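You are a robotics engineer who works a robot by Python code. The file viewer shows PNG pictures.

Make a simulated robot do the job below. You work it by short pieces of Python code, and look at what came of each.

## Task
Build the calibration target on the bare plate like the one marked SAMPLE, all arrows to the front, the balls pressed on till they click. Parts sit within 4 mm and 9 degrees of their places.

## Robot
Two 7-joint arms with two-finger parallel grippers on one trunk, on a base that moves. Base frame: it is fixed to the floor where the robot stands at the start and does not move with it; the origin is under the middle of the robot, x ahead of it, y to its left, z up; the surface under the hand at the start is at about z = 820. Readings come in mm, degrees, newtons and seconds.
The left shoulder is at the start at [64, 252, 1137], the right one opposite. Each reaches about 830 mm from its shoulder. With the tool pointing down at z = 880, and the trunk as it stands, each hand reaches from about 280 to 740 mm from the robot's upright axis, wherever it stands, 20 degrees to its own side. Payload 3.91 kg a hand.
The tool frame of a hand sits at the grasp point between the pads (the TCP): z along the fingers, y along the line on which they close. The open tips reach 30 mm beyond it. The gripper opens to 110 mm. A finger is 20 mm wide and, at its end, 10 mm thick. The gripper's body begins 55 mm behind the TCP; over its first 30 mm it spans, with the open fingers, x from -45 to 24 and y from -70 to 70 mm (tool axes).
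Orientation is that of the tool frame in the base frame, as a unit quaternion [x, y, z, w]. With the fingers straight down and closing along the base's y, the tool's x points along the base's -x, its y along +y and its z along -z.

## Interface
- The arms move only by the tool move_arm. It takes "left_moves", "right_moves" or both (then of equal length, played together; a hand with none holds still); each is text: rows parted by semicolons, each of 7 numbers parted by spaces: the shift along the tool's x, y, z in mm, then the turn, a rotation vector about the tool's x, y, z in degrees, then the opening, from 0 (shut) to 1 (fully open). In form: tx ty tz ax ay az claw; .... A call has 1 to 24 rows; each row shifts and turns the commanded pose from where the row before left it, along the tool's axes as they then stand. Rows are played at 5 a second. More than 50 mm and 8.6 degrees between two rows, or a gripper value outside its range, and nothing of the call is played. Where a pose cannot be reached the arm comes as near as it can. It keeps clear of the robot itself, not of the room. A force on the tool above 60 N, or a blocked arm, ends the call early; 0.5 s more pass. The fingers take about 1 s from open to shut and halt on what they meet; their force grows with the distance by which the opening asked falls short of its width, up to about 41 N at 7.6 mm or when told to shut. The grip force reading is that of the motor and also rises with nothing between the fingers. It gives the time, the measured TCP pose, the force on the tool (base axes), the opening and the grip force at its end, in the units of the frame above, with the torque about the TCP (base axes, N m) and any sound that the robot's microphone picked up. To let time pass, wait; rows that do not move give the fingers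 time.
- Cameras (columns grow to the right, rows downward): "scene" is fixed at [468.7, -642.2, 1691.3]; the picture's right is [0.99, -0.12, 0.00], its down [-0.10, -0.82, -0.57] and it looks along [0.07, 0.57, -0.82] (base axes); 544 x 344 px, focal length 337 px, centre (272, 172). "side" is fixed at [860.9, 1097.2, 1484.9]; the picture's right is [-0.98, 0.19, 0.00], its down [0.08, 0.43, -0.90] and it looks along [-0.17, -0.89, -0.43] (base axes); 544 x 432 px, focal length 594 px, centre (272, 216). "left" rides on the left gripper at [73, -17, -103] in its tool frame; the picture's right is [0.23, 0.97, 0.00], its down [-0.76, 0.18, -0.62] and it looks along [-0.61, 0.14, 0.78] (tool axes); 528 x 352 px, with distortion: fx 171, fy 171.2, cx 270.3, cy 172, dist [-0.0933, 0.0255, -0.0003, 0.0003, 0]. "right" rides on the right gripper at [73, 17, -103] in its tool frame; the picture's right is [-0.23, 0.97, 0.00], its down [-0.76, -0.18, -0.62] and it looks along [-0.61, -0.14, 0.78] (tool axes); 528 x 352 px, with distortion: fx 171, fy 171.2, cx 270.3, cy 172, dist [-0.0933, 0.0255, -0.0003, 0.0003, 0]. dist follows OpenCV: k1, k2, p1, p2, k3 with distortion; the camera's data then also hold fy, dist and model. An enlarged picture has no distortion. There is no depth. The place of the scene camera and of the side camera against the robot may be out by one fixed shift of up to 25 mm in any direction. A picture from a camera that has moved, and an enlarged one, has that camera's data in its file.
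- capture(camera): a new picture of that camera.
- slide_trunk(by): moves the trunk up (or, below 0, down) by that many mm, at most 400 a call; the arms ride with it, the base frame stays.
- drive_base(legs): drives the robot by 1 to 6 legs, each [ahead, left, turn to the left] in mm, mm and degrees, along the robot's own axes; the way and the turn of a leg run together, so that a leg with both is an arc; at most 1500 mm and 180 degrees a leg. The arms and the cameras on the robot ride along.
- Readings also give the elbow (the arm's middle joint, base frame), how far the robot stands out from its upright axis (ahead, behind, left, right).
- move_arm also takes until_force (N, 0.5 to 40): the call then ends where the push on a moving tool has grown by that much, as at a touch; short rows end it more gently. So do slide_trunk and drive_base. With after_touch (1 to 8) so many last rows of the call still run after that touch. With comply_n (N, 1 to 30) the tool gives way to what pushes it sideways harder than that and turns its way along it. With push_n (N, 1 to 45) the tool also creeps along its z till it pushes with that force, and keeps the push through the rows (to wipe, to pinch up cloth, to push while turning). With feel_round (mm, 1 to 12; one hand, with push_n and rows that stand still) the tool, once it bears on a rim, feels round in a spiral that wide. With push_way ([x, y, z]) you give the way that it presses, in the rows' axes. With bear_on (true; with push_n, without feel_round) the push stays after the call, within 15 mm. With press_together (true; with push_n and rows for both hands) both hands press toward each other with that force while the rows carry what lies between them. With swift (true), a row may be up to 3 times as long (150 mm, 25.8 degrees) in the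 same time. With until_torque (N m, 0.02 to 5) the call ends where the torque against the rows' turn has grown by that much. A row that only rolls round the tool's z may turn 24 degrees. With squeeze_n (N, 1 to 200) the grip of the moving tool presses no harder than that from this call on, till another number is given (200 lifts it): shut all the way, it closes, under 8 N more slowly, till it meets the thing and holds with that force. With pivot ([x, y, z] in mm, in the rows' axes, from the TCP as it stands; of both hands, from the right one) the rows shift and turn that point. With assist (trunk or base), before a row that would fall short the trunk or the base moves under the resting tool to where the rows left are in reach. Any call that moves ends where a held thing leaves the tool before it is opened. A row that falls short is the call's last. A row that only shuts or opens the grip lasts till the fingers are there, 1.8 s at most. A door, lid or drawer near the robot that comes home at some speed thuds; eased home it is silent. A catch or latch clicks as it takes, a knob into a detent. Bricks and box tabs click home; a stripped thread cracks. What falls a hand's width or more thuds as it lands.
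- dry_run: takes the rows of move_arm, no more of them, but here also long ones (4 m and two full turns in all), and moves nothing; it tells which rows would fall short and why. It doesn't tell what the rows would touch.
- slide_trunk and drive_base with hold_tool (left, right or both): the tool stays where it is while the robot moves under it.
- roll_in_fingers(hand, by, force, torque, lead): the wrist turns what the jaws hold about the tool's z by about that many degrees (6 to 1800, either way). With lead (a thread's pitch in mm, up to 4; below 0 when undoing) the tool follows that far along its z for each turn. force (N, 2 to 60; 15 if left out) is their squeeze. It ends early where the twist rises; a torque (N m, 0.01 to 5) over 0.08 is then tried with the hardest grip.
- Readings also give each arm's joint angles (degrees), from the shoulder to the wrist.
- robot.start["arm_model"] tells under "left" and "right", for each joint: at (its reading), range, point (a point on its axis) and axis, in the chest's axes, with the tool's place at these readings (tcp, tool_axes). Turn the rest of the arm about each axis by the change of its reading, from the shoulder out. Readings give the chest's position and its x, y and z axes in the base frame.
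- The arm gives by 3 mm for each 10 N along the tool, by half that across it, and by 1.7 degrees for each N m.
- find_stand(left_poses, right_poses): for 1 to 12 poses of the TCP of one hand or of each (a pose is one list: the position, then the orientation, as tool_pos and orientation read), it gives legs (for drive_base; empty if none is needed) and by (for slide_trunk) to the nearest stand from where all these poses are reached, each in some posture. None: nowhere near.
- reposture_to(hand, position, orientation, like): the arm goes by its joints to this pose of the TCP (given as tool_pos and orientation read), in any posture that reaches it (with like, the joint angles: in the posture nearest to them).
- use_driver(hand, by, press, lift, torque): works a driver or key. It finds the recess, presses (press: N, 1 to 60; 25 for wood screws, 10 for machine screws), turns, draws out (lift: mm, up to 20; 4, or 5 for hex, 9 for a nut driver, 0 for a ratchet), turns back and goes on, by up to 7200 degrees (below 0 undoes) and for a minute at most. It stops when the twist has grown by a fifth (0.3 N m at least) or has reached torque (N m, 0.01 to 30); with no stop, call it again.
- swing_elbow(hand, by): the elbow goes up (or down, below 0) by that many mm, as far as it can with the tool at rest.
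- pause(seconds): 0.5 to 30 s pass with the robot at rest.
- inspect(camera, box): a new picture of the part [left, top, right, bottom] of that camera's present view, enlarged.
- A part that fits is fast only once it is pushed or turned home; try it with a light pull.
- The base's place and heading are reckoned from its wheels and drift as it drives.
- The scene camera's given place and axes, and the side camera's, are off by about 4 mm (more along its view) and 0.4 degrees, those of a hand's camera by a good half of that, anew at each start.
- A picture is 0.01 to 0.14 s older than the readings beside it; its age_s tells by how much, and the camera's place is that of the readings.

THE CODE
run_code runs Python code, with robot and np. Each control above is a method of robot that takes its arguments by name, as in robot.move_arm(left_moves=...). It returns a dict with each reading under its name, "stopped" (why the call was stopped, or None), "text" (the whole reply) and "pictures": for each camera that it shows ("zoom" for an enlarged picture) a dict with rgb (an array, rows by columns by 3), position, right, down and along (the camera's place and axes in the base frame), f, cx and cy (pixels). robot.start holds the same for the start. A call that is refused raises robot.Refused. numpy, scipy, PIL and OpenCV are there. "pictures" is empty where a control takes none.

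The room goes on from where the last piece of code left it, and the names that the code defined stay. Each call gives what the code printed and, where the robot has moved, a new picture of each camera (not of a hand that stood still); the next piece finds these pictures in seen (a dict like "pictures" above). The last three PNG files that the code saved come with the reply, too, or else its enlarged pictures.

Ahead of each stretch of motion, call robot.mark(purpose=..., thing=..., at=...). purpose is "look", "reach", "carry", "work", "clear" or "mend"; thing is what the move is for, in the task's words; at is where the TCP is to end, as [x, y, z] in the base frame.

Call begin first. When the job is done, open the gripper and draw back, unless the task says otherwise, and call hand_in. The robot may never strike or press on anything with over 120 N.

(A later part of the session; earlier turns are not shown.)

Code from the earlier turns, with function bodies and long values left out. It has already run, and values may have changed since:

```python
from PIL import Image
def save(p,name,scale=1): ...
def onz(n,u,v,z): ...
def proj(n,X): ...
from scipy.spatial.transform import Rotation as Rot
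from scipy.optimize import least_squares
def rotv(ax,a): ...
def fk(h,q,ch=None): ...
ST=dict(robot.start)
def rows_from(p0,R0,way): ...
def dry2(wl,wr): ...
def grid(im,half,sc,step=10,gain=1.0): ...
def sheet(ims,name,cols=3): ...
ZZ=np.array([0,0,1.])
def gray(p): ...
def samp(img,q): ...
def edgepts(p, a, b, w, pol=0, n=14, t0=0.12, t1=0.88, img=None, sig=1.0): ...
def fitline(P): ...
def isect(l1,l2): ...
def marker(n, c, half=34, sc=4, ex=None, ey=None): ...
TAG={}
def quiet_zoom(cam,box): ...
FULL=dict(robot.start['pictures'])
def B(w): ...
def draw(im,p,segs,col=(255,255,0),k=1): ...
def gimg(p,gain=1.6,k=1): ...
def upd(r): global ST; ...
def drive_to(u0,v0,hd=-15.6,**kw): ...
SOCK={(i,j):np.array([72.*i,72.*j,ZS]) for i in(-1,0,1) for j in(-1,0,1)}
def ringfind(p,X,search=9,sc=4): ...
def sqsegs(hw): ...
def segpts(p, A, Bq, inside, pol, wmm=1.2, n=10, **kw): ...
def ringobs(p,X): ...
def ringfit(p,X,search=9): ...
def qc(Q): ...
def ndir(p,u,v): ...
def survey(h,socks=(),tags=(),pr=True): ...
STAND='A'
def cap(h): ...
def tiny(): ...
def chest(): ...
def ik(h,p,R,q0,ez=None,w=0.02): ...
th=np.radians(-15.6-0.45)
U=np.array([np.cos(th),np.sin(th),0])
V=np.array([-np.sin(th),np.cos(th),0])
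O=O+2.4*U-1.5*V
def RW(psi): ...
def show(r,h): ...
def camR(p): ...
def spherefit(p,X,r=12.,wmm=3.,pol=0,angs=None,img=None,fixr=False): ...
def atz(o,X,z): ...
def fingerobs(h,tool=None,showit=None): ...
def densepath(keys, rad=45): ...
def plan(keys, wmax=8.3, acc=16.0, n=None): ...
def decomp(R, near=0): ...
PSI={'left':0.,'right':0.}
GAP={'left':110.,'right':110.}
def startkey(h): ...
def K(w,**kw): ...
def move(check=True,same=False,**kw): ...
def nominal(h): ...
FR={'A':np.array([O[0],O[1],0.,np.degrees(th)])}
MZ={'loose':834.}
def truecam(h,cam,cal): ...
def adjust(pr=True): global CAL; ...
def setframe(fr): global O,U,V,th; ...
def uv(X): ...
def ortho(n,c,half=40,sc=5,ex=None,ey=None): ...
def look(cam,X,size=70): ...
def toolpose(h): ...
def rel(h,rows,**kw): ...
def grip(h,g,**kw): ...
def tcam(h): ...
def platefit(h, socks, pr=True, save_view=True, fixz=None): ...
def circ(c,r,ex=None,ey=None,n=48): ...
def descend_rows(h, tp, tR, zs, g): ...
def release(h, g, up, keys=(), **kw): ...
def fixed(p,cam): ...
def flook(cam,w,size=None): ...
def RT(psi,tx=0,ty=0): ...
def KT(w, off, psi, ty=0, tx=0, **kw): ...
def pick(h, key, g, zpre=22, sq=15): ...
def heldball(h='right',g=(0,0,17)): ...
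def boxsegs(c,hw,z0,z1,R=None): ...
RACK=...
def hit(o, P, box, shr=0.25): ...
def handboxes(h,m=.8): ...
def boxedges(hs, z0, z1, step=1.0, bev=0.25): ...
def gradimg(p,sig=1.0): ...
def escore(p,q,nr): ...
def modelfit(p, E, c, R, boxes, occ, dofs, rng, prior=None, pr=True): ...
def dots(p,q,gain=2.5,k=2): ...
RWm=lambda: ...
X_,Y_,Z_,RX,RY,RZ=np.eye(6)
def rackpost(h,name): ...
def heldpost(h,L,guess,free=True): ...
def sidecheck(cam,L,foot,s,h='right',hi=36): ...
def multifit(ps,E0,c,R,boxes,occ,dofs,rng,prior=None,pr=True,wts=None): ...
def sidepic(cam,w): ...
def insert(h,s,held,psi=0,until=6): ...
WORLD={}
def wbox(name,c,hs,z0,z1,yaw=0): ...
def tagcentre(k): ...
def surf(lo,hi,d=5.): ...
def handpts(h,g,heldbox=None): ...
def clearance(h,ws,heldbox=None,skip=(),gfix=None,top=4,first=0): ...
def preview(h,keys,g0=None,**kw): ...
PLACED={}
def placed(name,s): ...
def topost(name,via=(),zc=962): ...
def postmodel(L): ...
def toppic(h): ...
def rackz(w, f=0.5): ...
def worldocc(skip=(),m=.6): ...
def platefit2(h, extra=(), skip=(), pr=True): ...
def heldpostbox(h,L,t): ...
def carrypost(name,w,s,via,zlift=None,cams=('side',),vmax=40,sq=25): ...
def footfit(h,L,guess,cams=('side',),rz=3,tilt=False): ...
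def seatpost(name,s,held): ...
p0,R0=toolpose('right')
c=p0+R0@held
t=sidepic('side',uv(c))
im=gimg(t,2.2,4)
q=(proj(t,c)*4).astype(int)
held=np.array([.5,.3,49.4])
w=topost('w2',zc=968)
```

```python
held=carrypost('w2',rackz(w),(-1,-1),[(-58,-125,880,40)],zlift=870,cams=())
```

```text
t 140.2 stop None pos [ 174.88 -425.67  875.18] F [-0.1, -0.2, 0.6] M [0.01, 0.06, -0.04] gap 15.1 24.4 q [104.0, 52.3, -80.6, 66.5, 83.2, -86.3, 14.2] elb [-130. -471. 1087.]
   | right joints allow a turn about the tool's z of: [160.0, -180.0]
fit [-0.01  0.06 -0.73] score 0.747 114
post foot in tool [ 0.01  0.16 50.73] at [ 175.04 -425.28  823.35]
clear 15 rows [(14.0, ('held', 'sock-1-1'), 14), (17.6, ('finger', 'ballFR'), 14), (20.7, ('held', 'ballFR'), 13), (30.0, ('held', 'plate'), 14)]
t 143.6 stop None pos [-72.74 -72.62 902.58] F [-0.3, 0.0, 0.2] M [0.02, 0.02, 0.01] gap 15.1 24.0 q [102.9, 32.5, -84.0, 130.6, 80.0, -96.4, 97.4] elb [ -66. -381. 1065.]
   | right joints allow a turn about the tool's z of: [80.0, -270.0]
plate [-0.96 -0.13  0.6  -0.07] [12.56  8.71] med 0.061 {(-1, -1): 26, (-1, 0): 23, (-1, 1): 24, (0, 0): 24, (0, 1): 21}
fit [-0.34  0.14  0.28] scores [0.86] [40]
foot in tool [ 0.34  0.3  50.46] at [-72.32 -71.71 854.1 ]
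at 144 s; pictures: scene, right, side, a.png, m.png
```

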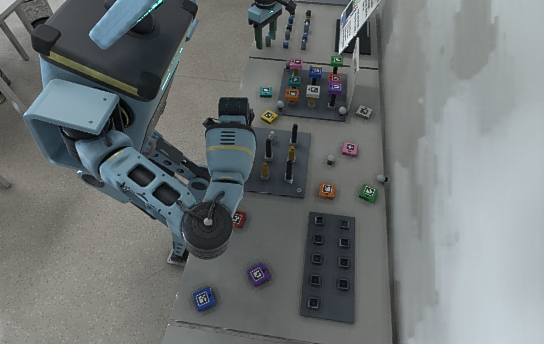

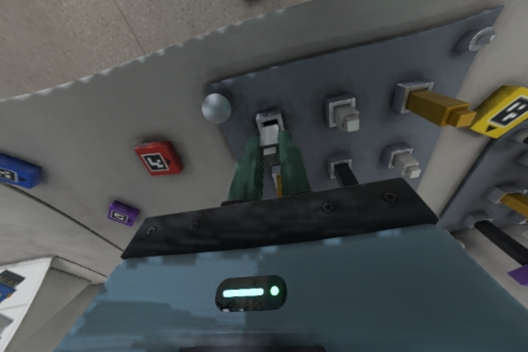

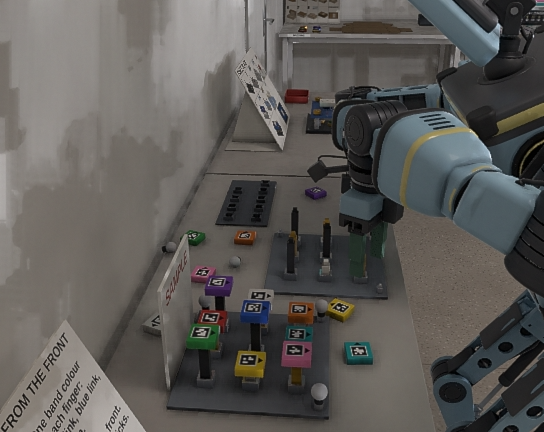

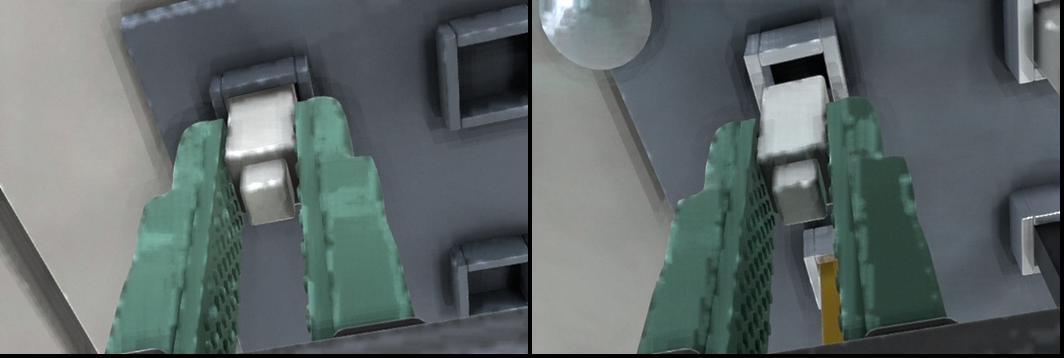

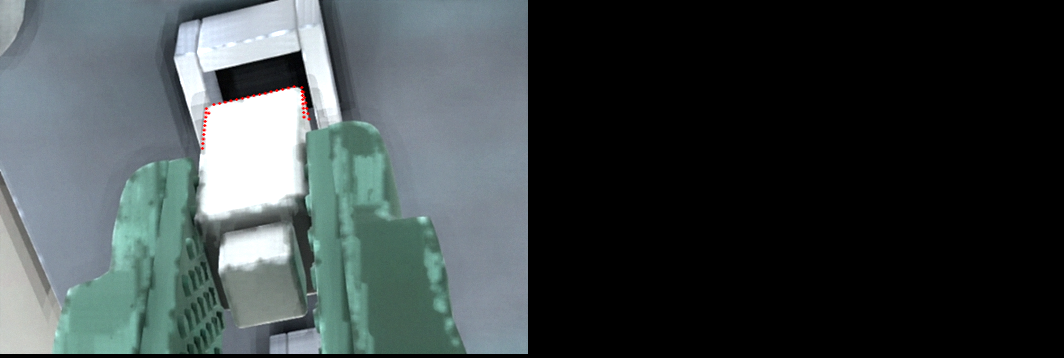

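```python
held=np.array([.5,.3,50.1])
seatpost('w2',(-1,-1),held)
ZTAG=MZ['loose'];TIP=12.3   # the fingertips go this far below the tag's top
def tagkey(k,psi_place,c=None,an=None,up=0,**kw):
    c=tagcentre(k) if c is None else c;an=TAG[k][1] if an is None else an
    psi=an-180+psi_place;psi+=360*round((kw.pop('near')-psi)/360)
    return K([c[0],c[1],c[2]-TIP+30+up],psi=psi,**kw)
def totag(h,k,psi_place,near,via=(),zc=None,g0=34,up=45,g=58,thing='tag',prev='post'):
    setframe(FR[STAND]);p=uv(toolpose(h)[0]);key=tagkey(k,psi_place,near=near,up=up,g=g,v=28)
    hi=dict(key,p=key['p']+[0,0,45],r=35,v=45);keys=list(via)+[hi,key]
    mk=dict(purpose='reach',thing=k+' tag',at=(key['p']-[0,0,up]).tolist())
    if zc is None:
        c=preview(h,keys);assert c>4;robot.mark(**mk);r=move(**{h:keys})
    else:
        k0=startkey(h);c=preview(h,[dict(k0,p=k0['p']+[0,0,zc-p[2]],r=30,g=g0)]+keys,g0=g0);assert c>2.5
        robot.mark(purpose='clear',thing=prev,at=B([p[0],p[1],zc]).tolist());r=release(h,g0,zc-p[2],keys,mark=mk)
    assert not r['stopped']
def markerpose(h,c,R=None,flat=True,code=None,half=30):
    # pose of a tag's marker from this view; c: a guess of its centre (base)
    p=look(h,c,62);ex,ey=(None,None) if R is None else (R[:,0],R[:,1])
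    i,Q=marker(p,c,half=half,ex=ex,ey=ey)
    if i is None or (code and i!=code): save(p,'m.png');raise RuntimeError('marker %s'%i)
    s=MZ['ms']/2;M=np.array([[s,s,0],[s,-s,0],[-s,-s,0],[-s,s,0]]);Rb=RWm() if R is None else R
    P=np.array([onz(p,*q,c[2]) for q in Q]);e=(P[0]+P[1]-P[2]-P[3])@Rb;a0=np.degrees(np.arctan2(e[1],e[0]))
    def pose_(x): return x[:3],Rb@rotv(ZZ,np.radians(x[3]))@Rot.from_rotvec(np.radians([*x[4:6],0] if not flat else [0,0,0])).as_matrix()
    def f(x):
        cc,Rr=pose_(x);return (proj(p,cc+M@Rr.T)-Q).ravel()
    r=least_squares(f,[*P.mean(0),a0]+([] if flat else [0,0]));cc,Rr=pose_(r.x)
    return cc,Rr,r.x[3:],np.abs(r.fun).max(),p
totag('right','orange',0,86,via=[K([10,-150,965],r=70)],zc=935)
cc,Rr,a,e,p=markerpose('right',B(TAG['orange'][0]),code=TAG['orange'][2]);print(uv(cc),a,e,TAG['orange'])
Image.fromarray(grid(ortho(p,cc+4*Rr[:,0],30,12,Rr[:,0],Rr[:,1]),30,12,step=22,gain=1.5)).save('m.png')
```

```text
t 146.1 stop stopped in row 10 (right hand): the force on the tool changed by as much as was asked; the commanded pose now lies on the row's line, as far along as the tool got pos [-71.   -72.1  875.18] F [-0.2, -0.7, 1.3] M [-0.02, 0.0, -0.02] gap 15.1 23.9 q [100.0, 32.5, -86.5, 129.5, 75.4, -94.8, 96.4] elb [ -67. -379. 1047.]
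   | right joints allow a turn about the tool's z of: [80.0, -270.0]
   | stopped in row 10 (right hand): the force on the tool changed by as much as was asked; the commanded pose now lies on the row's line, as far along as the tool got
plate [ 1.03 -0.02  0.19  0.  ] [12.57  8.7 ] med 0.06 {(-1, -1): 11, (-1, 0): 18, (-1, 1): 24}
foot [-71.82 -71.29 826.82]
clear 16 rows [(8.6, ('finger', 'w2'), 0), (9.0, ('finger', 'sock-1-1'), 0), (13.2, ('finger', 'ballFR'), 0), (15.6, ('finger', 'k1'), 10)]
t 150.5 stop None pos [190.14 -96.6  893.98] F [0.5, 0.6, 0.9] M [-0.01, -0.01, 0.0] gap 58.4 0.0 q [107.7, 19.7, -82.7, 69.2, 80.4, -91.0, -37.1] elb [ -34. -310. 1084.]
   | right joints allow a turn about the tool's z of: [210.0, -130.0]
[188.19 -93.81 835.71] [-93.47] 0.05835013679283918 (array([190.3 , -92.57, 833.43]), np.float64(-93.63319577106658), '1110110111101101')
at 151 s; pictures: scene, right, side, m.png
```

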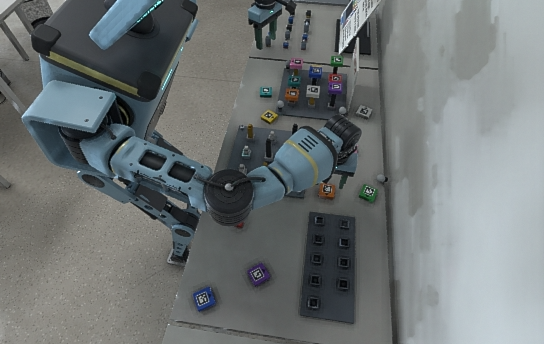

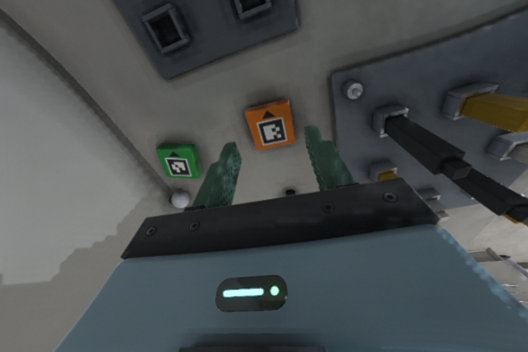

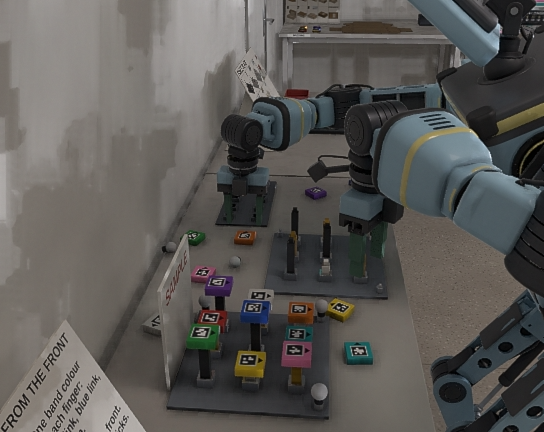

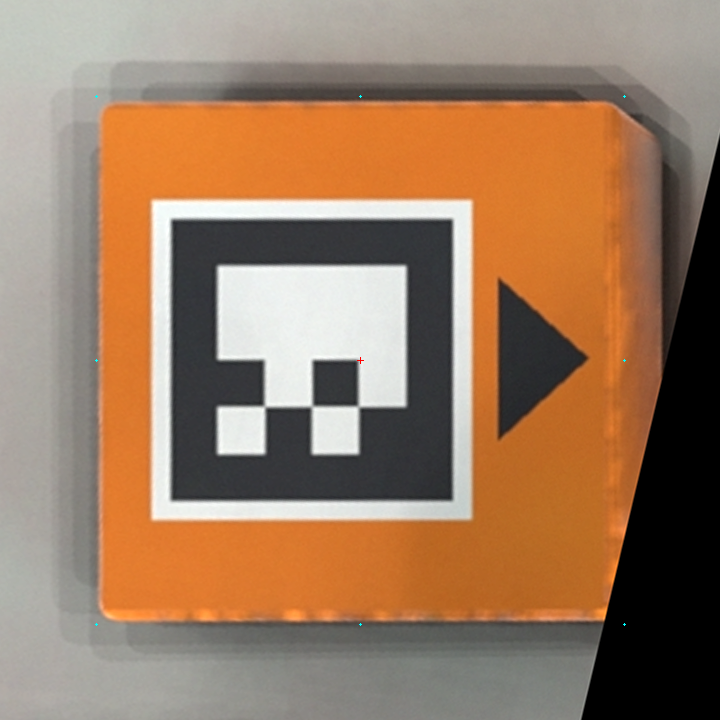

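```python
MZ['ms']=23.56
def heldtag(h,k,guess=None):
    p0,R0=toolpose(h);Rt=R0@np.diag([-1.,1,-1]);g=np.array([0,0,30-TIP]) if guess is None else guess
    cc,Rr,a,e,p=markerpose(h,p0+R0@g,Rt,flat=True,code=TAG[k][2],half=26)
    _,_,a2,e2,_=markerpose(h,p0+R0@g,Rt,flat=False,code=TAG[k][2],half=26)
    c=cc+4*Rr[:,0];t=R0.T@(c-p0);print('tag top centre in tool',t,'yaw',a,'res',round(e,2),'| free tilt',a2,round(e2,2));return t,R0.T@Rr
def tagbox(h,t):
    p0,R0=toolpose(h);return (p0+R0@(t+[0,0,7.5]),R0,[22.8,22.8,8.3])
def tenonfit(h,s,t,dz=0):
    L=PLACED[s];E,bx=postmodel(L);E=E[E[:,2]>18];c=B([SOCK[s][0],SOCK[s][1],826]);p=look(h,c+[0,0,L-2],48)
    name=[k for k,b in WORLD.items() if k in RACK and np.allclose(b[0][:2],SOCK[s][:2])]
    occ=handboxes(h)+([tagbox(h,t)] if t is not None else [])+worldocc(tuple(name))
    cc,Rr,qs,x=multifit([p],E,c,RWm(),bx,occ,[X_,Y_,RZ],[2,2,4],prior=[3,3,4]);return uv(cc),x[2],dots(p,qs[0],2.0 if L<80 else 3.5,1)
def taketag(h,k,psi_place,s,via=(),hover=48,sq=25,zl=None):
    cc,Rr,a,e,p=markerpose(h,B(TAG[k][0]),code=TAG[k][2]);c=uv(cc+4*Rr[:,0]);print(k,c,a)
    key=tagkey(k,psi_place,c=c,an=a[0],near=PSI[h]);r=pick(h,key,58,zpre=20,sq=sq)
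    assert 41<ST[h+'_finger_gap']<45 and not r['stopped']
    t,Rt=heldtag(h,k);return carrytag(h,k,psi_place,s,t,via,hover,zl)
def carrytag(h,k,psi_place,s,t,via=(),hover=48,zl=None):
    zt=826+PLACED[s]+9+hover+15+t[2];k0=startkey(h);p=uv(k0['p'])
    keys=[dict(k0,p=k0['p']+[0,0,(zl or 890)-p[2]],r=25,v=30)]+list(via)+[K([SOCK[s][0],SOCK[s][1],zt],psi=psi_place,g=0,v=36)]
    c=preview(h,keys,heldbox=([-22,-22,t[2]],[22,22,t[2]+15]),skip=(k,'table'),gfix=44,first=1);assert c>6
    robot.mark(purpose='carry',thing=k+' tag',at=B([SOCK[s][0],SOCK[s][1],826+PLACED[s]+16+t[2]]).tolist())
    r=move(**{h:keys});assert not r['stopped']
    del WORLD[k];t,Rt=heldtag(h,k,t);platefit2(h,[tagbox(h,t)])
    w,yaw,im=tenonfit(h,s,t);print('post',w,yaw);Image.fromarray(im).save('m.png');return t,Rt,w,yaw
t,Rt,w,yaw=taketag('right','orange',0,(-1,-1),via=[K([40,-165,945],r=80),K([-55,-110,955],r=25,psi=8)])
```

```text
orange [188.01 -97.54 835.16] [-93.48]
t 152.7 stop None pos [188.22 -97.16 850.48] F [0.0, -0.5, -0.5] M [0.02, -0.02, 0.0] gap 43.1 22.6 q [103.8, 19.0, -83.6, 67.3, 77.7, -87.3, -38.1] elb [ -37. -305. 1062.]
   | right joints allow a turn about the tool's z of: [210.0, -130.0]
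tag top centre in tool [ 0.88  0.19 17.95] yaw [179.95] res 0.08 | free tilt [179.94   0.07   0.12] 0.0
clear 14 rows [(22.8, ('finger', 'k1'), 4), (25.1, ('finger', 'pinBR'), 3), (25.5, ('held', 'pinBR'), 3), (29.7, ('held', 'k1'), 5)]
t 155.8 stop None pos [-72.71 -72.72 950.48] F [-0.7, 0.9, -0.5] M [0.02, 0.0, -0.02] gap 43.1 23.6 q [107.0, 31.6, -78.2, 131.0, 87.7, -100.4, 98.4] elb [ -56. -375. 1087.]
   | right joints allow a turn about the tool's z of: [70.0, -270.0]
tag top centre in tool [ 0.8   0.19 17.92] yaw [179.97] res 0.09 | free tilt [179.95   0.09   0.14] 0.02
plate [ 0.29  0.98 -0.39 -0.02] [12.58  8.7 ] med 0.047 {(-1, -1): 19, (-1, 0): 24, (-1, 1): 24, (0, 1): 24}
fit [ 0.69  0.36 -0.79] scores [0.69] [60]
post [-71.31 -71.64 826.  ] -0.7929048021100292
at 156 s; pictures: scene, right, side, m.png
```

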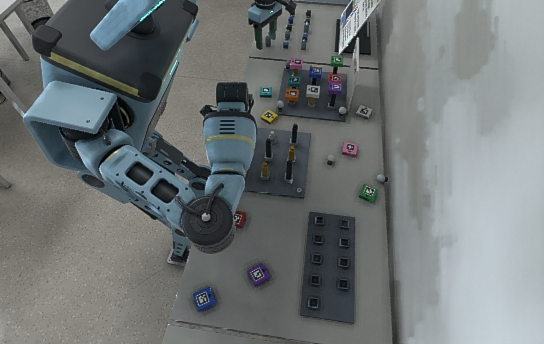

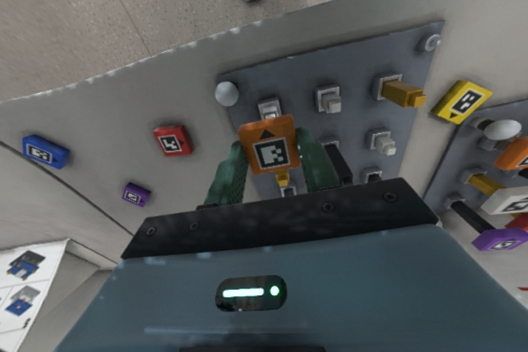

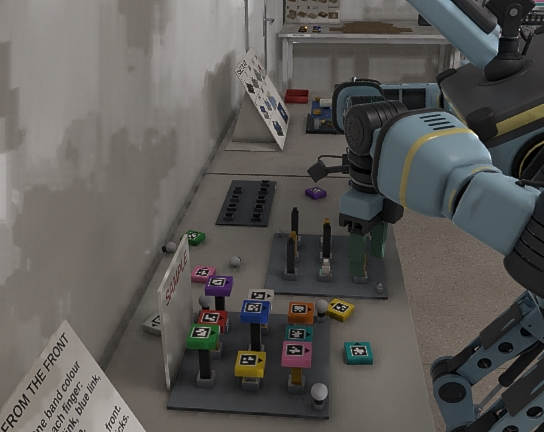

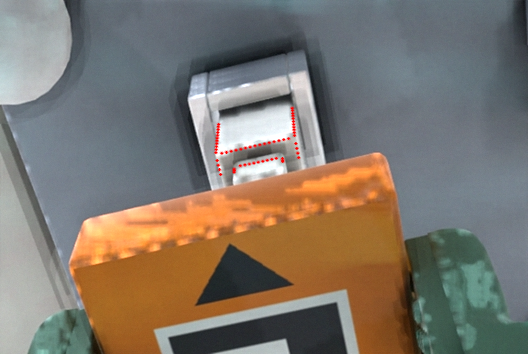

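```python
ims=[]
for s in [(0,1),(1,1),(0,0),(1,-1),(0,-1)]:
    L=PLACED[s];c=B([*SOCK[s][:2],826]);p=sidepic('side',[*SOCK[s][:2],826+L-10])
    name=[k for k,b in WORLD.items() if k in RACK and np.allclose(b[0][:2],SOCK[s][:2])];occ=worldocc(tuple(name),1)
    E=boxedges((5,5),L+1,L+9);E=E[E[:,2]>L+2];c1,_,q1,x1=multifit([p],E,c,RWm(),[([0,0,L+5],[5,5,4])],occ,[X_,Z_],[2,3],pr=False)
    E=boxedges((8,8),L-12,L+1);E=E[E[:,2]>L-11];c2,_,q2,x2=multifit([p],E,c,RWm(),postmodel(L)[1],occ,[X_,Z_],[2,3],pr=False)
    print(s,L,'tenon du %.2f top %.2f'%(x1[0],L+9+x1[1]),'body du %.2f shoulder %.2f'%(x2[0],L+1+x2[1]))
    im=dots(p,np.r_[q1[0],q2[0]],2.5,3);q=(proj(p,c+[0,0,L-5])*3).astype(int);ims.append(im[max(0,q[1]-170):q[1]+170,max(0,q[0]-105):q[0]+105])
sheet(ims,'m.png',5)
```

```text
(0, 1) 36 tenon du 0.39 top 45.28 body du 0.47 shoulder 36.95
(1, 1) 84 tenon du -0.04 top 94.00 body du 0.04 shoulder 85.52
(0, 0) 84 tenon du -0.38 top 93.54 body du -0.40 shoulder 84.85
(1, -1) 84 tenon du -0.12 top 93.67 body du -0.14 shoulder 84.33
(0, -1) 60 tenon du 0.42 top 69.57 body du 0.29 shoulder 60.00
at 156 s; pictures: m.png
```

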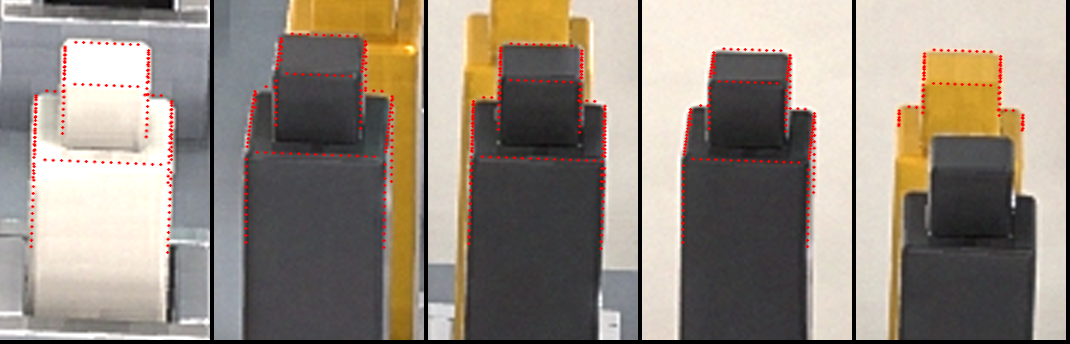

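```python
def postmodel(L): L=L+.7;return np.r_[boxedges((8,8),0,L),boxedges((4.9,4.9),L,L+8.8)],[([0,0,L/2],[8,8,L/2]),([0,0,L+4.4],[4.9,4.9,4.4])]
TAGS_ON={}
def seatpose(s,t,Rt,w,yaw):
    # tool pose that puts the tag's top centre on the post, arrow to the front
    Rtag=RWm()@rotv(ZZ,np.radians(180+yaw));tR=Rtag@Rt.T;return B([w[0],w[1],826+PLACED[s]+15.9])-tR@t,tR
def seattag(h,k,s,t,Rt,w,yaw,until=5):
    tp,tR=seatpose(s,t,Rt,w,yaw);psi,tx,ty=decomp(tR,PSI[h]);key=dict(psi=psi,tx=tx,ty=ty,g=0)
    r=move(check=False,**{h:[dict(key,p=tp+[0,0,30],r=15),dict(key,p=tp+[0,0,13],v=14)]})
    assert not r['stopped']
    rows=rows_from(tp+[0,0,13],tR,[(tp+[0,0,z],tR,0) for z in(11,9,7,4.5,2.5,1,-.3,-1.3,-2)])
    r=rel(h,rows,until_force=until);return checktag(h,k,s,t)
def checktag(h,k,s,t):
    t2,Rt2=heldtag(h,k,t);platefit2(h,[tagbox(h,t2)]);p0,R0=toolpose(h);c=uv(p0+R0@t2);print('tag top at',c,'seat',826+PLACED[s]+15.9)
    return c
c=seattag('right','orange',(-1,-1),t,Rt,[-71.45,-71.6],-.4)
```

```text
t 157.1 stop None pos [-70.79 -73.84 908.67] F [-0.3, 0.9, 0.3] M [0.03, 0.0, 0.01] gap 43.1 23.2 q [102.5, 32.3, -82.1, 130.5, 80.3, -97.8, 97.7] elb [ -64. -381. 1062.]
   | right joints allow a turn about the tool's z of: [80.0, -270.0]
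t 158.4 stop stopped in row 4 (right hand): the force on the tool changed by as much as was asked; the commanded pose now lies on the row's line, as far along as the tool got pos [-70.88 -72.83 906.37] F [0.8, 0.5, 0.9] M [-0.02, -0.01, 0.01] gap 43.1 22.8 q [102.0, 32.4, -82.4, 130.4, 79.7, -97.6, 97.6] elb [ -63. -378. 1058.]
   | right joints allow a turn about the tool's z of: [80.0, -270.0]
   | stopped in row 4 (right hand): the force on the tool changed by as much as was asked; the commanded pose now lies on the row's line, as far along as the tool got
tag top centre in tool [ 0.79  0.2  17.92] yaw [179.96] res 0.08 | free tilt [179.95   0.09   0.11] 0.01
plate [-0.38 -0.9   0.68  0.02] [12.53  8.7 ] med 0.091 {(-1, -1): 10, (-1, 0): 23, (-1, 1): 24, (0, 1): 23}
tag top at [-70.57 -71.49 886.76] seat 877.9
at 158 s; pictures: scene, right, side, 602_zoom.png, 603_zoom.png, 604_zoom.png
```

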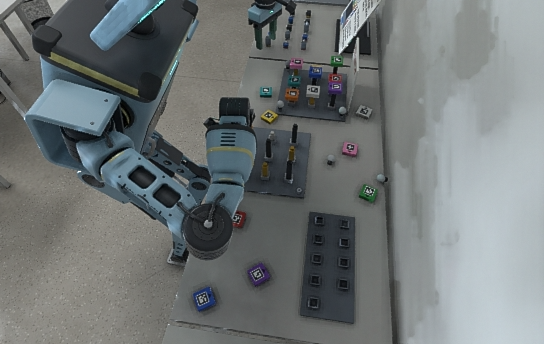

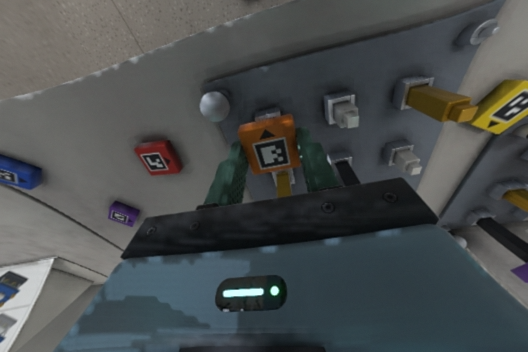

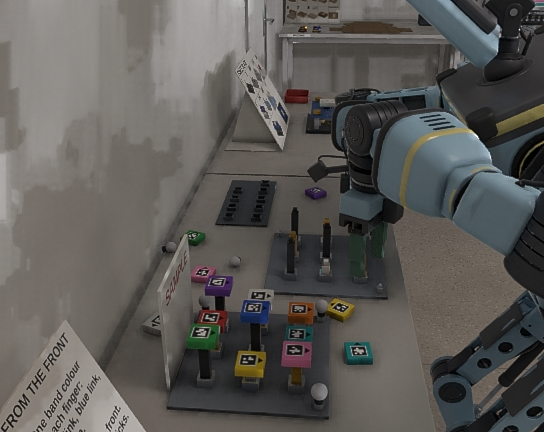

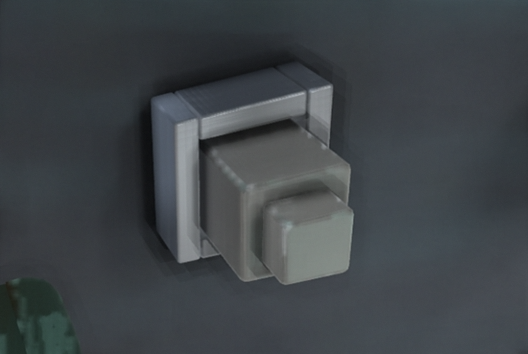

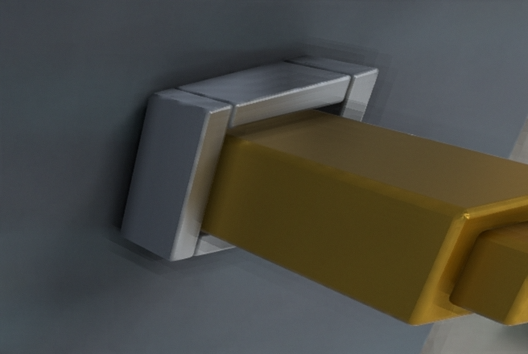

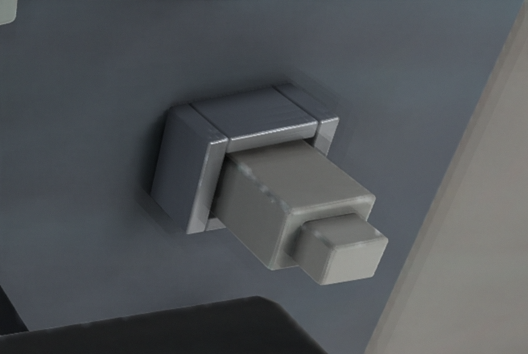

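```python
def lowerto(h,s,t,Rt,w,yaw,until=5,first=11):
    tp,tR=seatpose(s,t,Rt,w,yaw);p0,R0=toolpose(h);print('shift',uv(tp)-uv(p0))
    rows=rows_from(p0,R0,[(tp+[0,0,z],tR,0) for z in(first,9,7,4.5,2.5,1,-.3,-1.3,-2)])
    return rel(h,rows,until_force=until)
r=lowerto('right',(-1,-1),t,Rt,[-71.6,-71.55],-.3,first=10.3)
c=checktag('right','orange',(-1,-1),t);tiny()
```

```text
shift [-0.91 -0.   -8.87]
t 160.9 stop stopped in row 9 (right hand): the force on the tool changed by as much as was asked; the commanded pose now lies on the row's line, as far along as the tool got pos [-72.23 -73.3  895.69] F [-0.7, -0.1, 1.3] M [-0.02, -0.04, -0.06] gap 43.1 22.8 q [101.0, 32.4, -83.1, 130.0, 78.7, -97.1, 96.7] elb [ -68. -381. 1052.]
   | right joints allow a turn about the tool's z of: [80.0, -270.0]
   | stopped in row 9 (right hand): the force on the tool changed by as much as was asked; the commanded pose now lies on the row's line, as far along as the tool got
tag top centre in tool [ 0.79  0.2  17.92] yaw [179.97] res 0.08 | free tilt [179.95   0.07   0.12] 0.02
plate [ 0.19  0.28 -0.12 -0.01] [12.63  8.7 ] med 0.097 {(-1, 0): 19, (-1, 1): 23, (0, -1): 19, (0, 1): 19}
tag top at [-71.84 -71.61 877.84] seat 877.9
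at 161 s; pictures: scene, right, side, none.png
```

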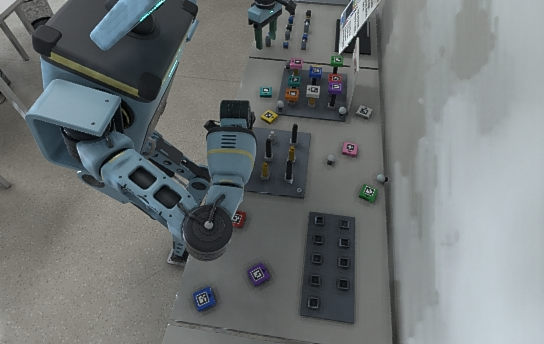

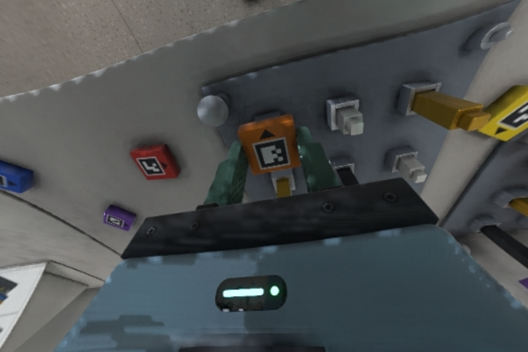

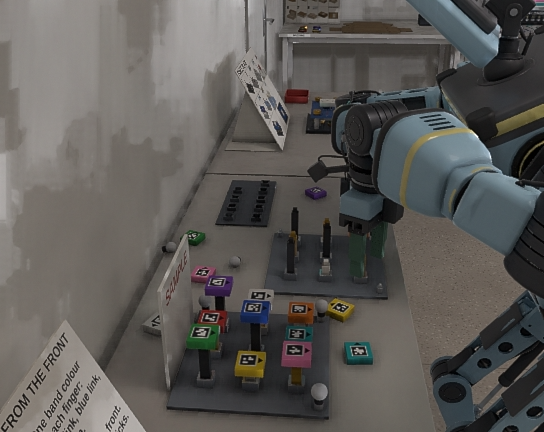

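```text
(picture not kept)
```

```python
def tagplaced(k,s,c,yaw=0):
    TAGS_ON[k]=s;wbox(k,c,(22,22),c[2]-15,c[2]);TAG[k]=(np.array([c[0]+4,c[1],c[2]]),180.+yaw,TAG[k][2])
def letgo(h,g,thing,zc):
    p=uv(toolpose(h)[0]);robot.mark(purpose='clear',thing=thing,at=B([p[0],p[1],zc]).tolist())
    r=upd(robot.move_arm(**{h+'_moves':'0 0 0 0 0 0 %.4f'%(g/110)}));GAP[h]=g;cap(h);assert r[h+'_finger_gap']>g-2.5,r['text']
    k0=startkey(h);return dict(k0,p=k0['p']+[0,0,zc-uv(k0['p'])[2]],r=25,g=g,v=36)
def tagkeys(k,psi_place,near,up=45,g=58,rise=45):
    key=tagkey(k,psi_place,near=near,up=up,g=g,v=28);return [dict(key,p=key['p']+[0,0,rise],r=35,v=45),key]
tagplaced('orange',(-1,-1),c);setframe(FR['A']);cap('left')
up=letgo('right',56,'orange tag',945)
kr=[up]+tagkeys('red',90,0);kl=tagkeys('teal',90,186)
assert preview('right',kr)>3 and preview('left',kl)>3
robot.mark(purpose='reach',thing='teal tag',at=tagkey('teal',90,near=186)['p'].tolist())
r=move(left=kl,right=kr)
cc,Rr,a,e,p=markerpose('left',B(TAG['teal'][0]),code=TAG['teal'][2]);print(uv(cc),a,e,TAG['teal']);tiny()
```

```text
clear 8 rows [(5.8, ('finger', 'orange'), 0), (14.1, ('finger', 'ballFR'), 0), (19.8, ('finger', 'w2'), 0), (25.8, ('finger', 'w3'), 0)]
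clear 9 rows [(33.4, ('finger', 'teal'), 8), (47.6, ('finger', 'table'), 8), (51.8, ('finger', 'sballa'), 8), (53.0, ('finger', 'splate'), 8)]
t 163.6 stop None pos [-58.8  305.71 895.48] F [-0.5, -0.1, -0.5] M [0.0, 0.03, 0.0] gap 58.5 0.1 q [128.9, 66.2, -113.1, 134.3, -94.9, 78.3, 72.8] elb [-201.  569. 1151.]
   | left joints allow a turn about the tool's z of: [240.0, -100.0]
   | right joints allow a turn about the tool's z of: [90.0, -250.0]
t 163.6 stop None pos [ -59.5  -224.73  894.88] F [-0.5, 0.1, 0.2] M [-0.01, 0.03, -0.01] gap 57.2 0.0 q [97.9, 62.4, -78.5, 135.7, 79.8, -92.6, 80.5] elb [-181. -506. 1079.]
   | left joints allow a turn about the tool's z of: [240.0, -100.0]
   | right joints allow a turn about the tool's z of: [90.0, -250.0]
[-61.12 307.99 833.28] [-84.26] 0.051327392483273115 (array([-58.64, 309.95, 833.43]), np.float64(-84.23265293523968), '0100111101111010')
at 164 s; pictures: scene, right, left, side, none.png
```

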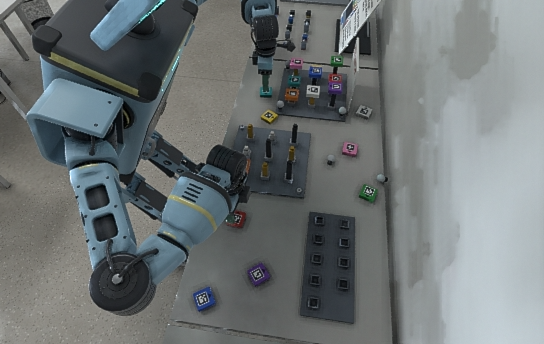

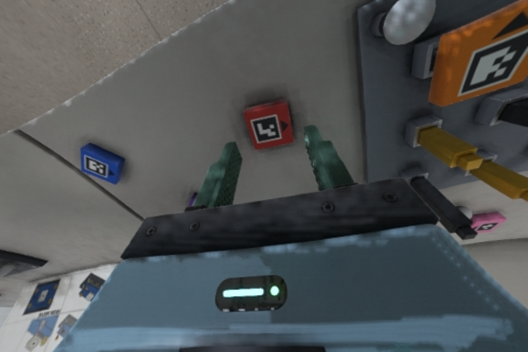

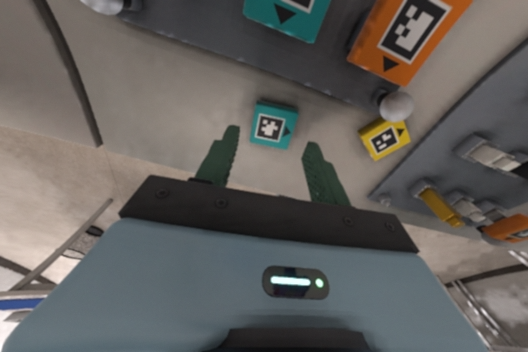

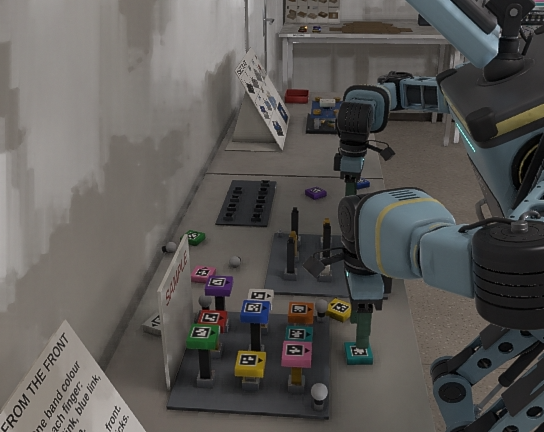

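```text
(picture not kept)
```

```python
def landmarks(h,t=None,skip=()):
    o,Rc=tcam(h);occ=handboxes(h,1)+([tagbox(h,t)] if t is not None else []);out={}
    for k in TAG:
        if k in skip or k not in WORLD: continue
        X=B(TAG[k][0]);d=(X-o)@Rc
        if d[2]<20 or np.hypot(d[0],d[1])/d[2]>1.35 or np.linalg.norm(d)>300: continue
        P=np.array([X+a*U+b*V for a in(-14,0,14) for b in(-14,0,14)]);q=proj(FULL[h],P)
        if q[:,0].min()<4 or q[:,0].max()>524 or q[:,1].min()<3 or q[:,1].max()>300: continue
        if any(hit(o,P+[0,0,.5],b,0).any() for b in occ+worldocc((k,),0)): continue
        try: cc,Rr,a,e,p=markerpose(h,X,code=TAG[k][2])
        except Exception as ex: continue
        if e<.6: out[k]=uv(cc)
    return out
def seattag(h,k,s,t,Rt,w,yaw,until=5):
    lm=landmarks(h,t,(k,));print('marks',{a:b.round(2).tolist() for a,b in lm.items()})
    tp,tR=seatpose(s,t,Rt,w,yaw);psi,tx,ty=decomp(tR,PSI[h]);key=dict(psi=psi,tx=tx,ty=ty,g=0)
    r=move(check=False,**{h:[dict(key,p=tp+[0,0,32],r=15),dict(key,p=tp+[0,0,14],v=16)]});assert not r['stopped']
    t,Rt=heldtag(h,k,t);platefit2(h,[tagbox(h,t)]);l2=landmarks(h,t,(k,));d=[l2[a]-lm[a] for a in lm if a in l2];print('marks moved',np.round(d,2).tolist())
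    if d:
        m=np.median(d,0)*len(d)/(len(d)+.7);setframe([*(O+m[0]*U+m[1]*V+m[2]*ZZ),np.degrees(th)])
    r=lowerto(h,s,t,Rt,w,yaw,until,first=11.3);return checktag(h,k,s,t)
robot.mark(purpose='reach',thing='teal tag',at=tagkey('teal',90,near=186)['p'].tolist())
t,Rt,w,yaw=taketag('left','teal',90,(-1,0),via=[K([-68,140,965],r=70)],hover=66,zl=905)
```

```text
teal [-60.72 304.01 833.28] [-84.26]
t 166.2 stop None pos [-59.04 303.66 851.48] F [0.6, -0.2, 0.9] M [-0.03, -0.03, 0.0] gap 43.5 24.6 q [122.4, 65.1, -115.3, 133.1, -102.8, 73.4, 75.0] elb [-195.  568. 1133.]
   | left joints allow a turn about the tool's z of: [250.0, -100.0]
tag top centre in tool [ 1.07  0.46 17.51] yaw [90.14] res 0.18 | free tilt [90.07 -0.25  0.22] 0.02
clear 16 rows [(27.4, ('held', 'splate'), 1), (37.3, ('finger', 'k3'), 13), (37.4, ('held', 'y3'), 9), (38.5, ('finger', 'splate'), 1)]
t 169.7 stop None pos [-71.     0.64 969.78] F [-0.5, -0.2, -0.4] M [-0.02, 0.01, 0.01] gap 43.5 24.0 q [128.5, 9.4, -95.8, 113.9, -80.6, 82.0, 13.0] elb [ -27.  301. 1199.]
   | left joints allow a turn about the tool's z of: [180.0, -180.0]
tag top centre in tool [ 1.05  0.47 17.52] yaw [90.15] res 0.14 | free tilt [90.1  -0.24  0.13] 0.02
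plate [-0.99 -0.85  0.5  -0.04] [12.62  8.7 ] med 0.076 {(-1, 0): 10, (0, -1): 25, (0, 0): 18, (1, 0): 24, (1, 1): 24}
fit [ 0.97 -0.53  3.25] scores [0.55] [122]
post [-71.03  -0.53 826.  ] 3.246874929952106
at 170 s; pictures: scene, left, side, m.png
```

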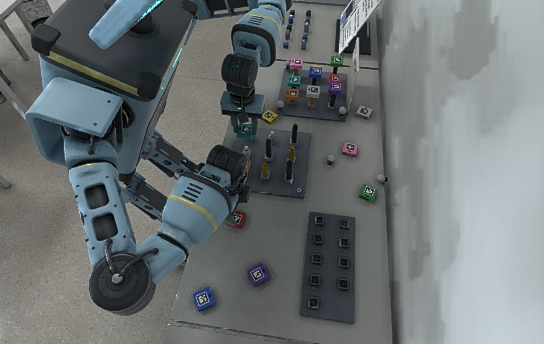

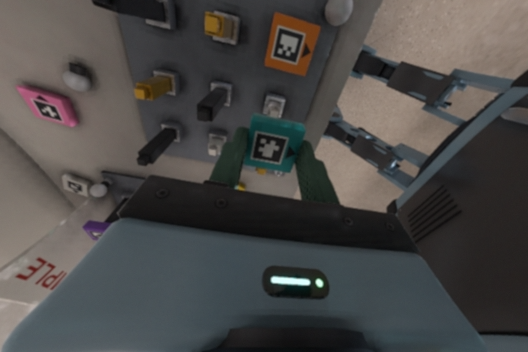

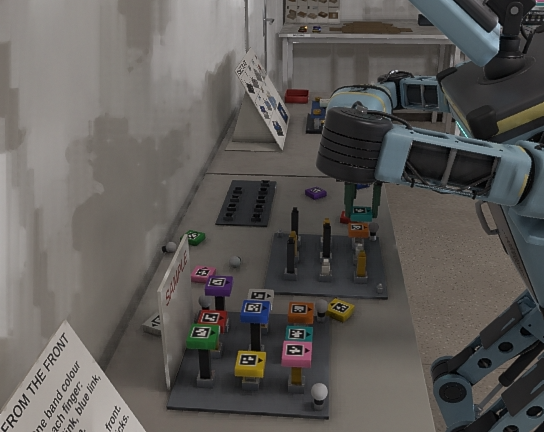

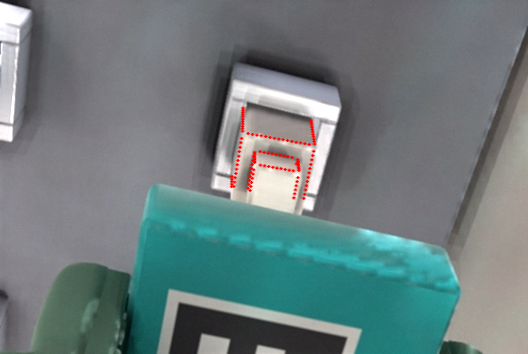

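```python
def armocc():
    bs=[]
    for h in('left','right'):
        bs+=handboxes(h,1.5);p0,R0=toolpose(h);bs.append((p0+R0@[0,0,-170],R0,[55,55,85]));bs.append((p0+R0@[68,17 if h=='right' else -17,-110],R0,[36,24,28]))
        _,_,pts,_=fk(h,ST[h+'_joint angles'],chest())
        for a,b in((pts[1],pts[3]),(pts[3],pts[5])):
            d=b-a;Ln=np.linalg.norm(d);d/=Ln;e=np.cross(d,ZZ);e/=np.linalg.norm(e);bs.append(((a+b)/2,np.array([d,e,np.cross(d,e)]).T,[Ln/2+45,58,58]))
    return bs
def tenonfit(h,s,t,cams=('side','scene')):
    L=PLACED[s];E,bx=postmodel(L);E=E[E[:,2]>max(18,L-14)];c=B([SOCK[s][0],SOCK[s][1],826]);ps=[look(h,c+[0,0,L-2],44)]
    name=[k for k,b in WORLD.items() if k in RACK and np.allclose(b[0][:2],SOCK[s][:2])]
    occ=([tagbox(h,t)] if t is not None else [])+worldocc(tuple(name))+handboxes(h);ao=armocc()
    for cam in cams:
        p=sidepic(cam,uv(c)+[0,0,L]);P=c+E[:,:3]@RWm().T;v=np.ones(len(P),bool)
        for b in ao: v&=~hit(p['position'],P,b,0)
        n=v.mean()
        for b in occ: v&=~hit(p['position'],P,b,0)
        if n>.95 and v.mean()>.3: ps.append(p)
    cc,Rr,qs,x=multifit(ps,E,c,RWm(),bx,occ,[X_,Y_,RZ],[1.4,1.4,3],prior=[1,1,1.2],wts=[1.5]+[1]*(len(ps)-1))
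    ims=[]
    for p,q in zip(ps,qs):
        k=2 if p is ps[0] else 4;im=dots(p,q,1.8 if L<80 else 3.2,k);m=(proj(p,c+[0,0,L])*k).astype(int);ims.append(im[max(0,m[1]-180):m[1]+180,max(0,m[0]-170):m[0]+170])
    sheet(ims,'m.png',3);return uv(cc),x[2],None
w,yaw,_=tenonfit('left',(-1,0),t);print(w,yaw)
```

```text
fit [ 0.58 -0.37 -0.23] scores [0.55, 0.61] [116, 141]
[-71.42  -0.37 826.  ] -0.23085544356194498
at 170 s; pictures: m.png
```

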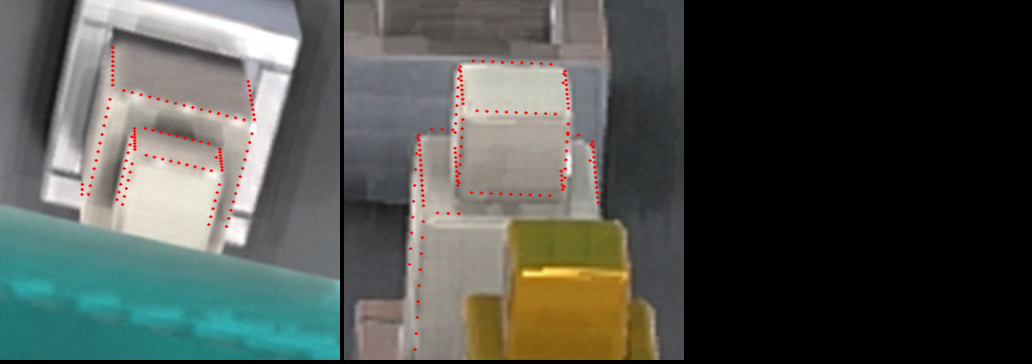

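```python
c=seattag('left','teal',(-1,0),t,Rt,[-71.45,-.1],0);tiny()
```

```text
marks {'orange': [-67.53, -71.5, 878.39]}
t 170.9 stop None pos [-71.7    1.89 906.58] F [-0.1, 0.0, -0.5] M [-0.01, -0.02, 0.0] gap 43.5 25.1 q [122.7, 8.7, -101.6, 114.3, -88.8, 77.6, 14.2] elb [ -22.  300. 1164.]
   | left joints allow a turn about the tool's z of: [180.0, -160.0]
tag top centre in tool [ 1.04  0.48 17.53] yaw [90.14] res 0.14 | free tilt [90.09 -0.24  0.15] 0.01
plate [-0.46  0.65 -1.45  0.07] [12.61  8.7 ] med 0.043 {(-1, 1): 14, (0, -1): 26, (0, 0): 24, (1, 0): 24}
marks moved [[0.03, 0.08, -0.32]]
shift [  0.4   -0.22 -13.64]
t 173.5 stop stopped in row 9 (left hand): the force on the tool changed by as much as was asked; the commanded pose now lies on the row's line, as far along as the tool got pos [-70.85  -0.16 894.52] F [-0.2, -0.5, 0.8] M [0.01, 0.0, 0.05] gap 43.5 24.5 q [121.6, 7.8, -103.0, 113.8, -90.7, 77.2, 14.8] elb [ -21.  296. 1155.]
   | left joints allow a turn about the tool's z of: [180.0, -150.0]
   | stopped in row 9 (left hand): the force on the tool changed by as much as was asked; the commanded pose now lies on the row's line, as far along as the tool got
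tag top centre in tool [ 1.06  0.47 17.53] yaw [90.14] res 0.14 | free tilt [90.09 -0.23  0.14] 0.01
plate [ 0.9   0.15  1.14 -0.01] [12.61  8.7 ] med 0.044 {(-1, 1): 6, (0, -1): 23, (0, 0): 22, (1, 0): 22}
tag top at [-71.82  -1.07 877.88] seat 877.9
at 173 s; pictures: scene, left, side, none.png
```

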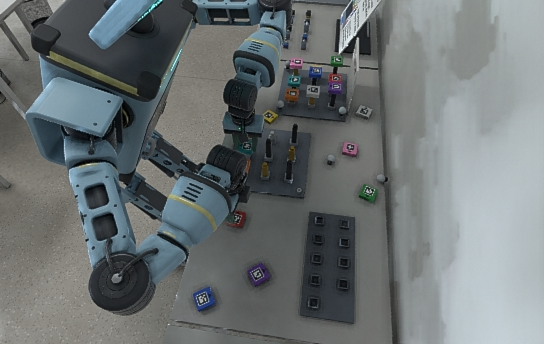

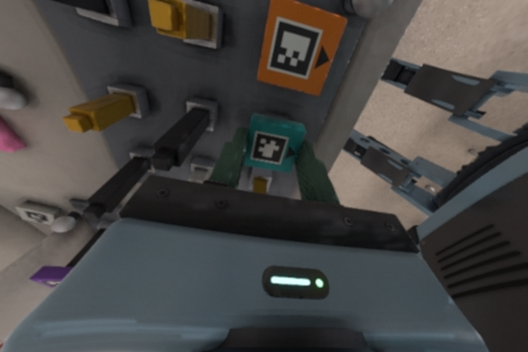

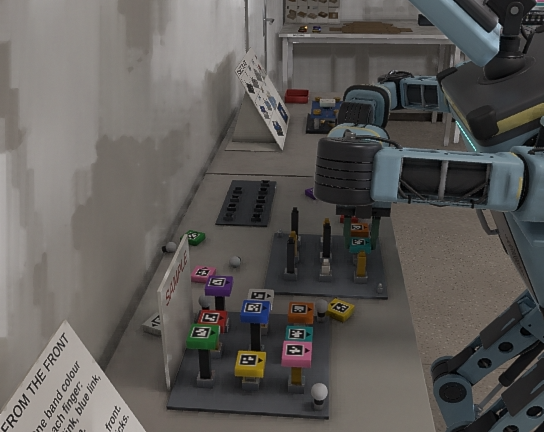

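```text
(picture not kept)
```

```python
tagplaced('teal',(-1,0),c);setframe(FR['A'])
up=letgo('left',56,'teal tag',962)
kl=[up]+tagkeys('yellow',90,239,rise=66)
assert preview('left',kl)>3
robot.mark(purpose='reach',thing='yellow tag',at=tagkey('yellow',90,near=239)['p'].tolist())
r=move(left=kl)
cc,Rr,a,e,p=markerpose('left',B(TAG['yellow'][0]),code=TAG['yellow'][2]);print(uv(cc),a,e,TAG['yellow'])
preview('left',[tagkey('yellow',90,near=239,g=58)],skip=('table',));tiny()
```

```text
clear 24 rows [(5.8, ('finger', 'teal'), 0), (19.0, ('finger', 'k3'), 0), (19.9, ('finger', 'w3'), 0), (30.1, ('finger', 'sock-10'), 0)]
t 179.3 stop None pos [-27.32 181.26 896.08] F [-0.2, 0.0, -0.3] M [-0.01, 0.01, 0.03] gap 57.4 0.0 q [127.8, 39.7, -112.5, 125.4, -92.0, 72.6, 143.3] elb [ -88.  471. 1177.]
   | left joints allow a turn about the tool's z of: [310.0, -30.0]
[-31.8  182.17 833.75] [-30.8] 0.03704120218291962 (array([-29.64, 183.35, 833.43]), np.float64(-30.690401277070897), '0100110000010101')
clear 4 rows [(6.7, ('finger', 'yellow'), 2), (24.8, ('finger', 'plate'), 3), (26.9, ('finger', 'splate'), 3), (29.2, ('finger', 'sballa'), 3)]
at 179 s; pictures: scene, left, side, none.png
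```

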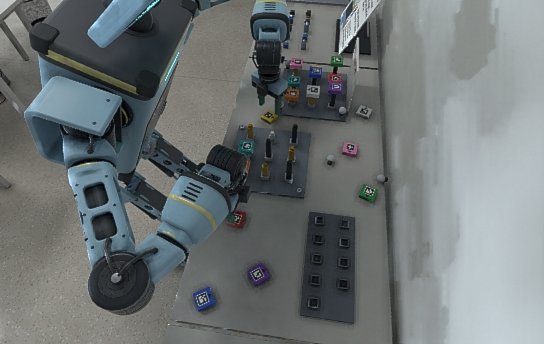

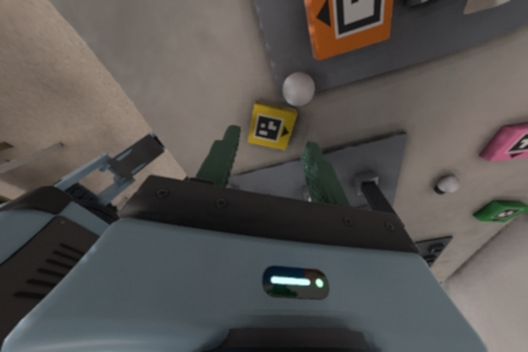

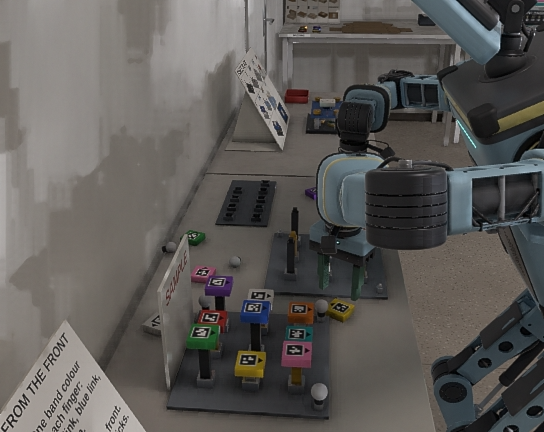

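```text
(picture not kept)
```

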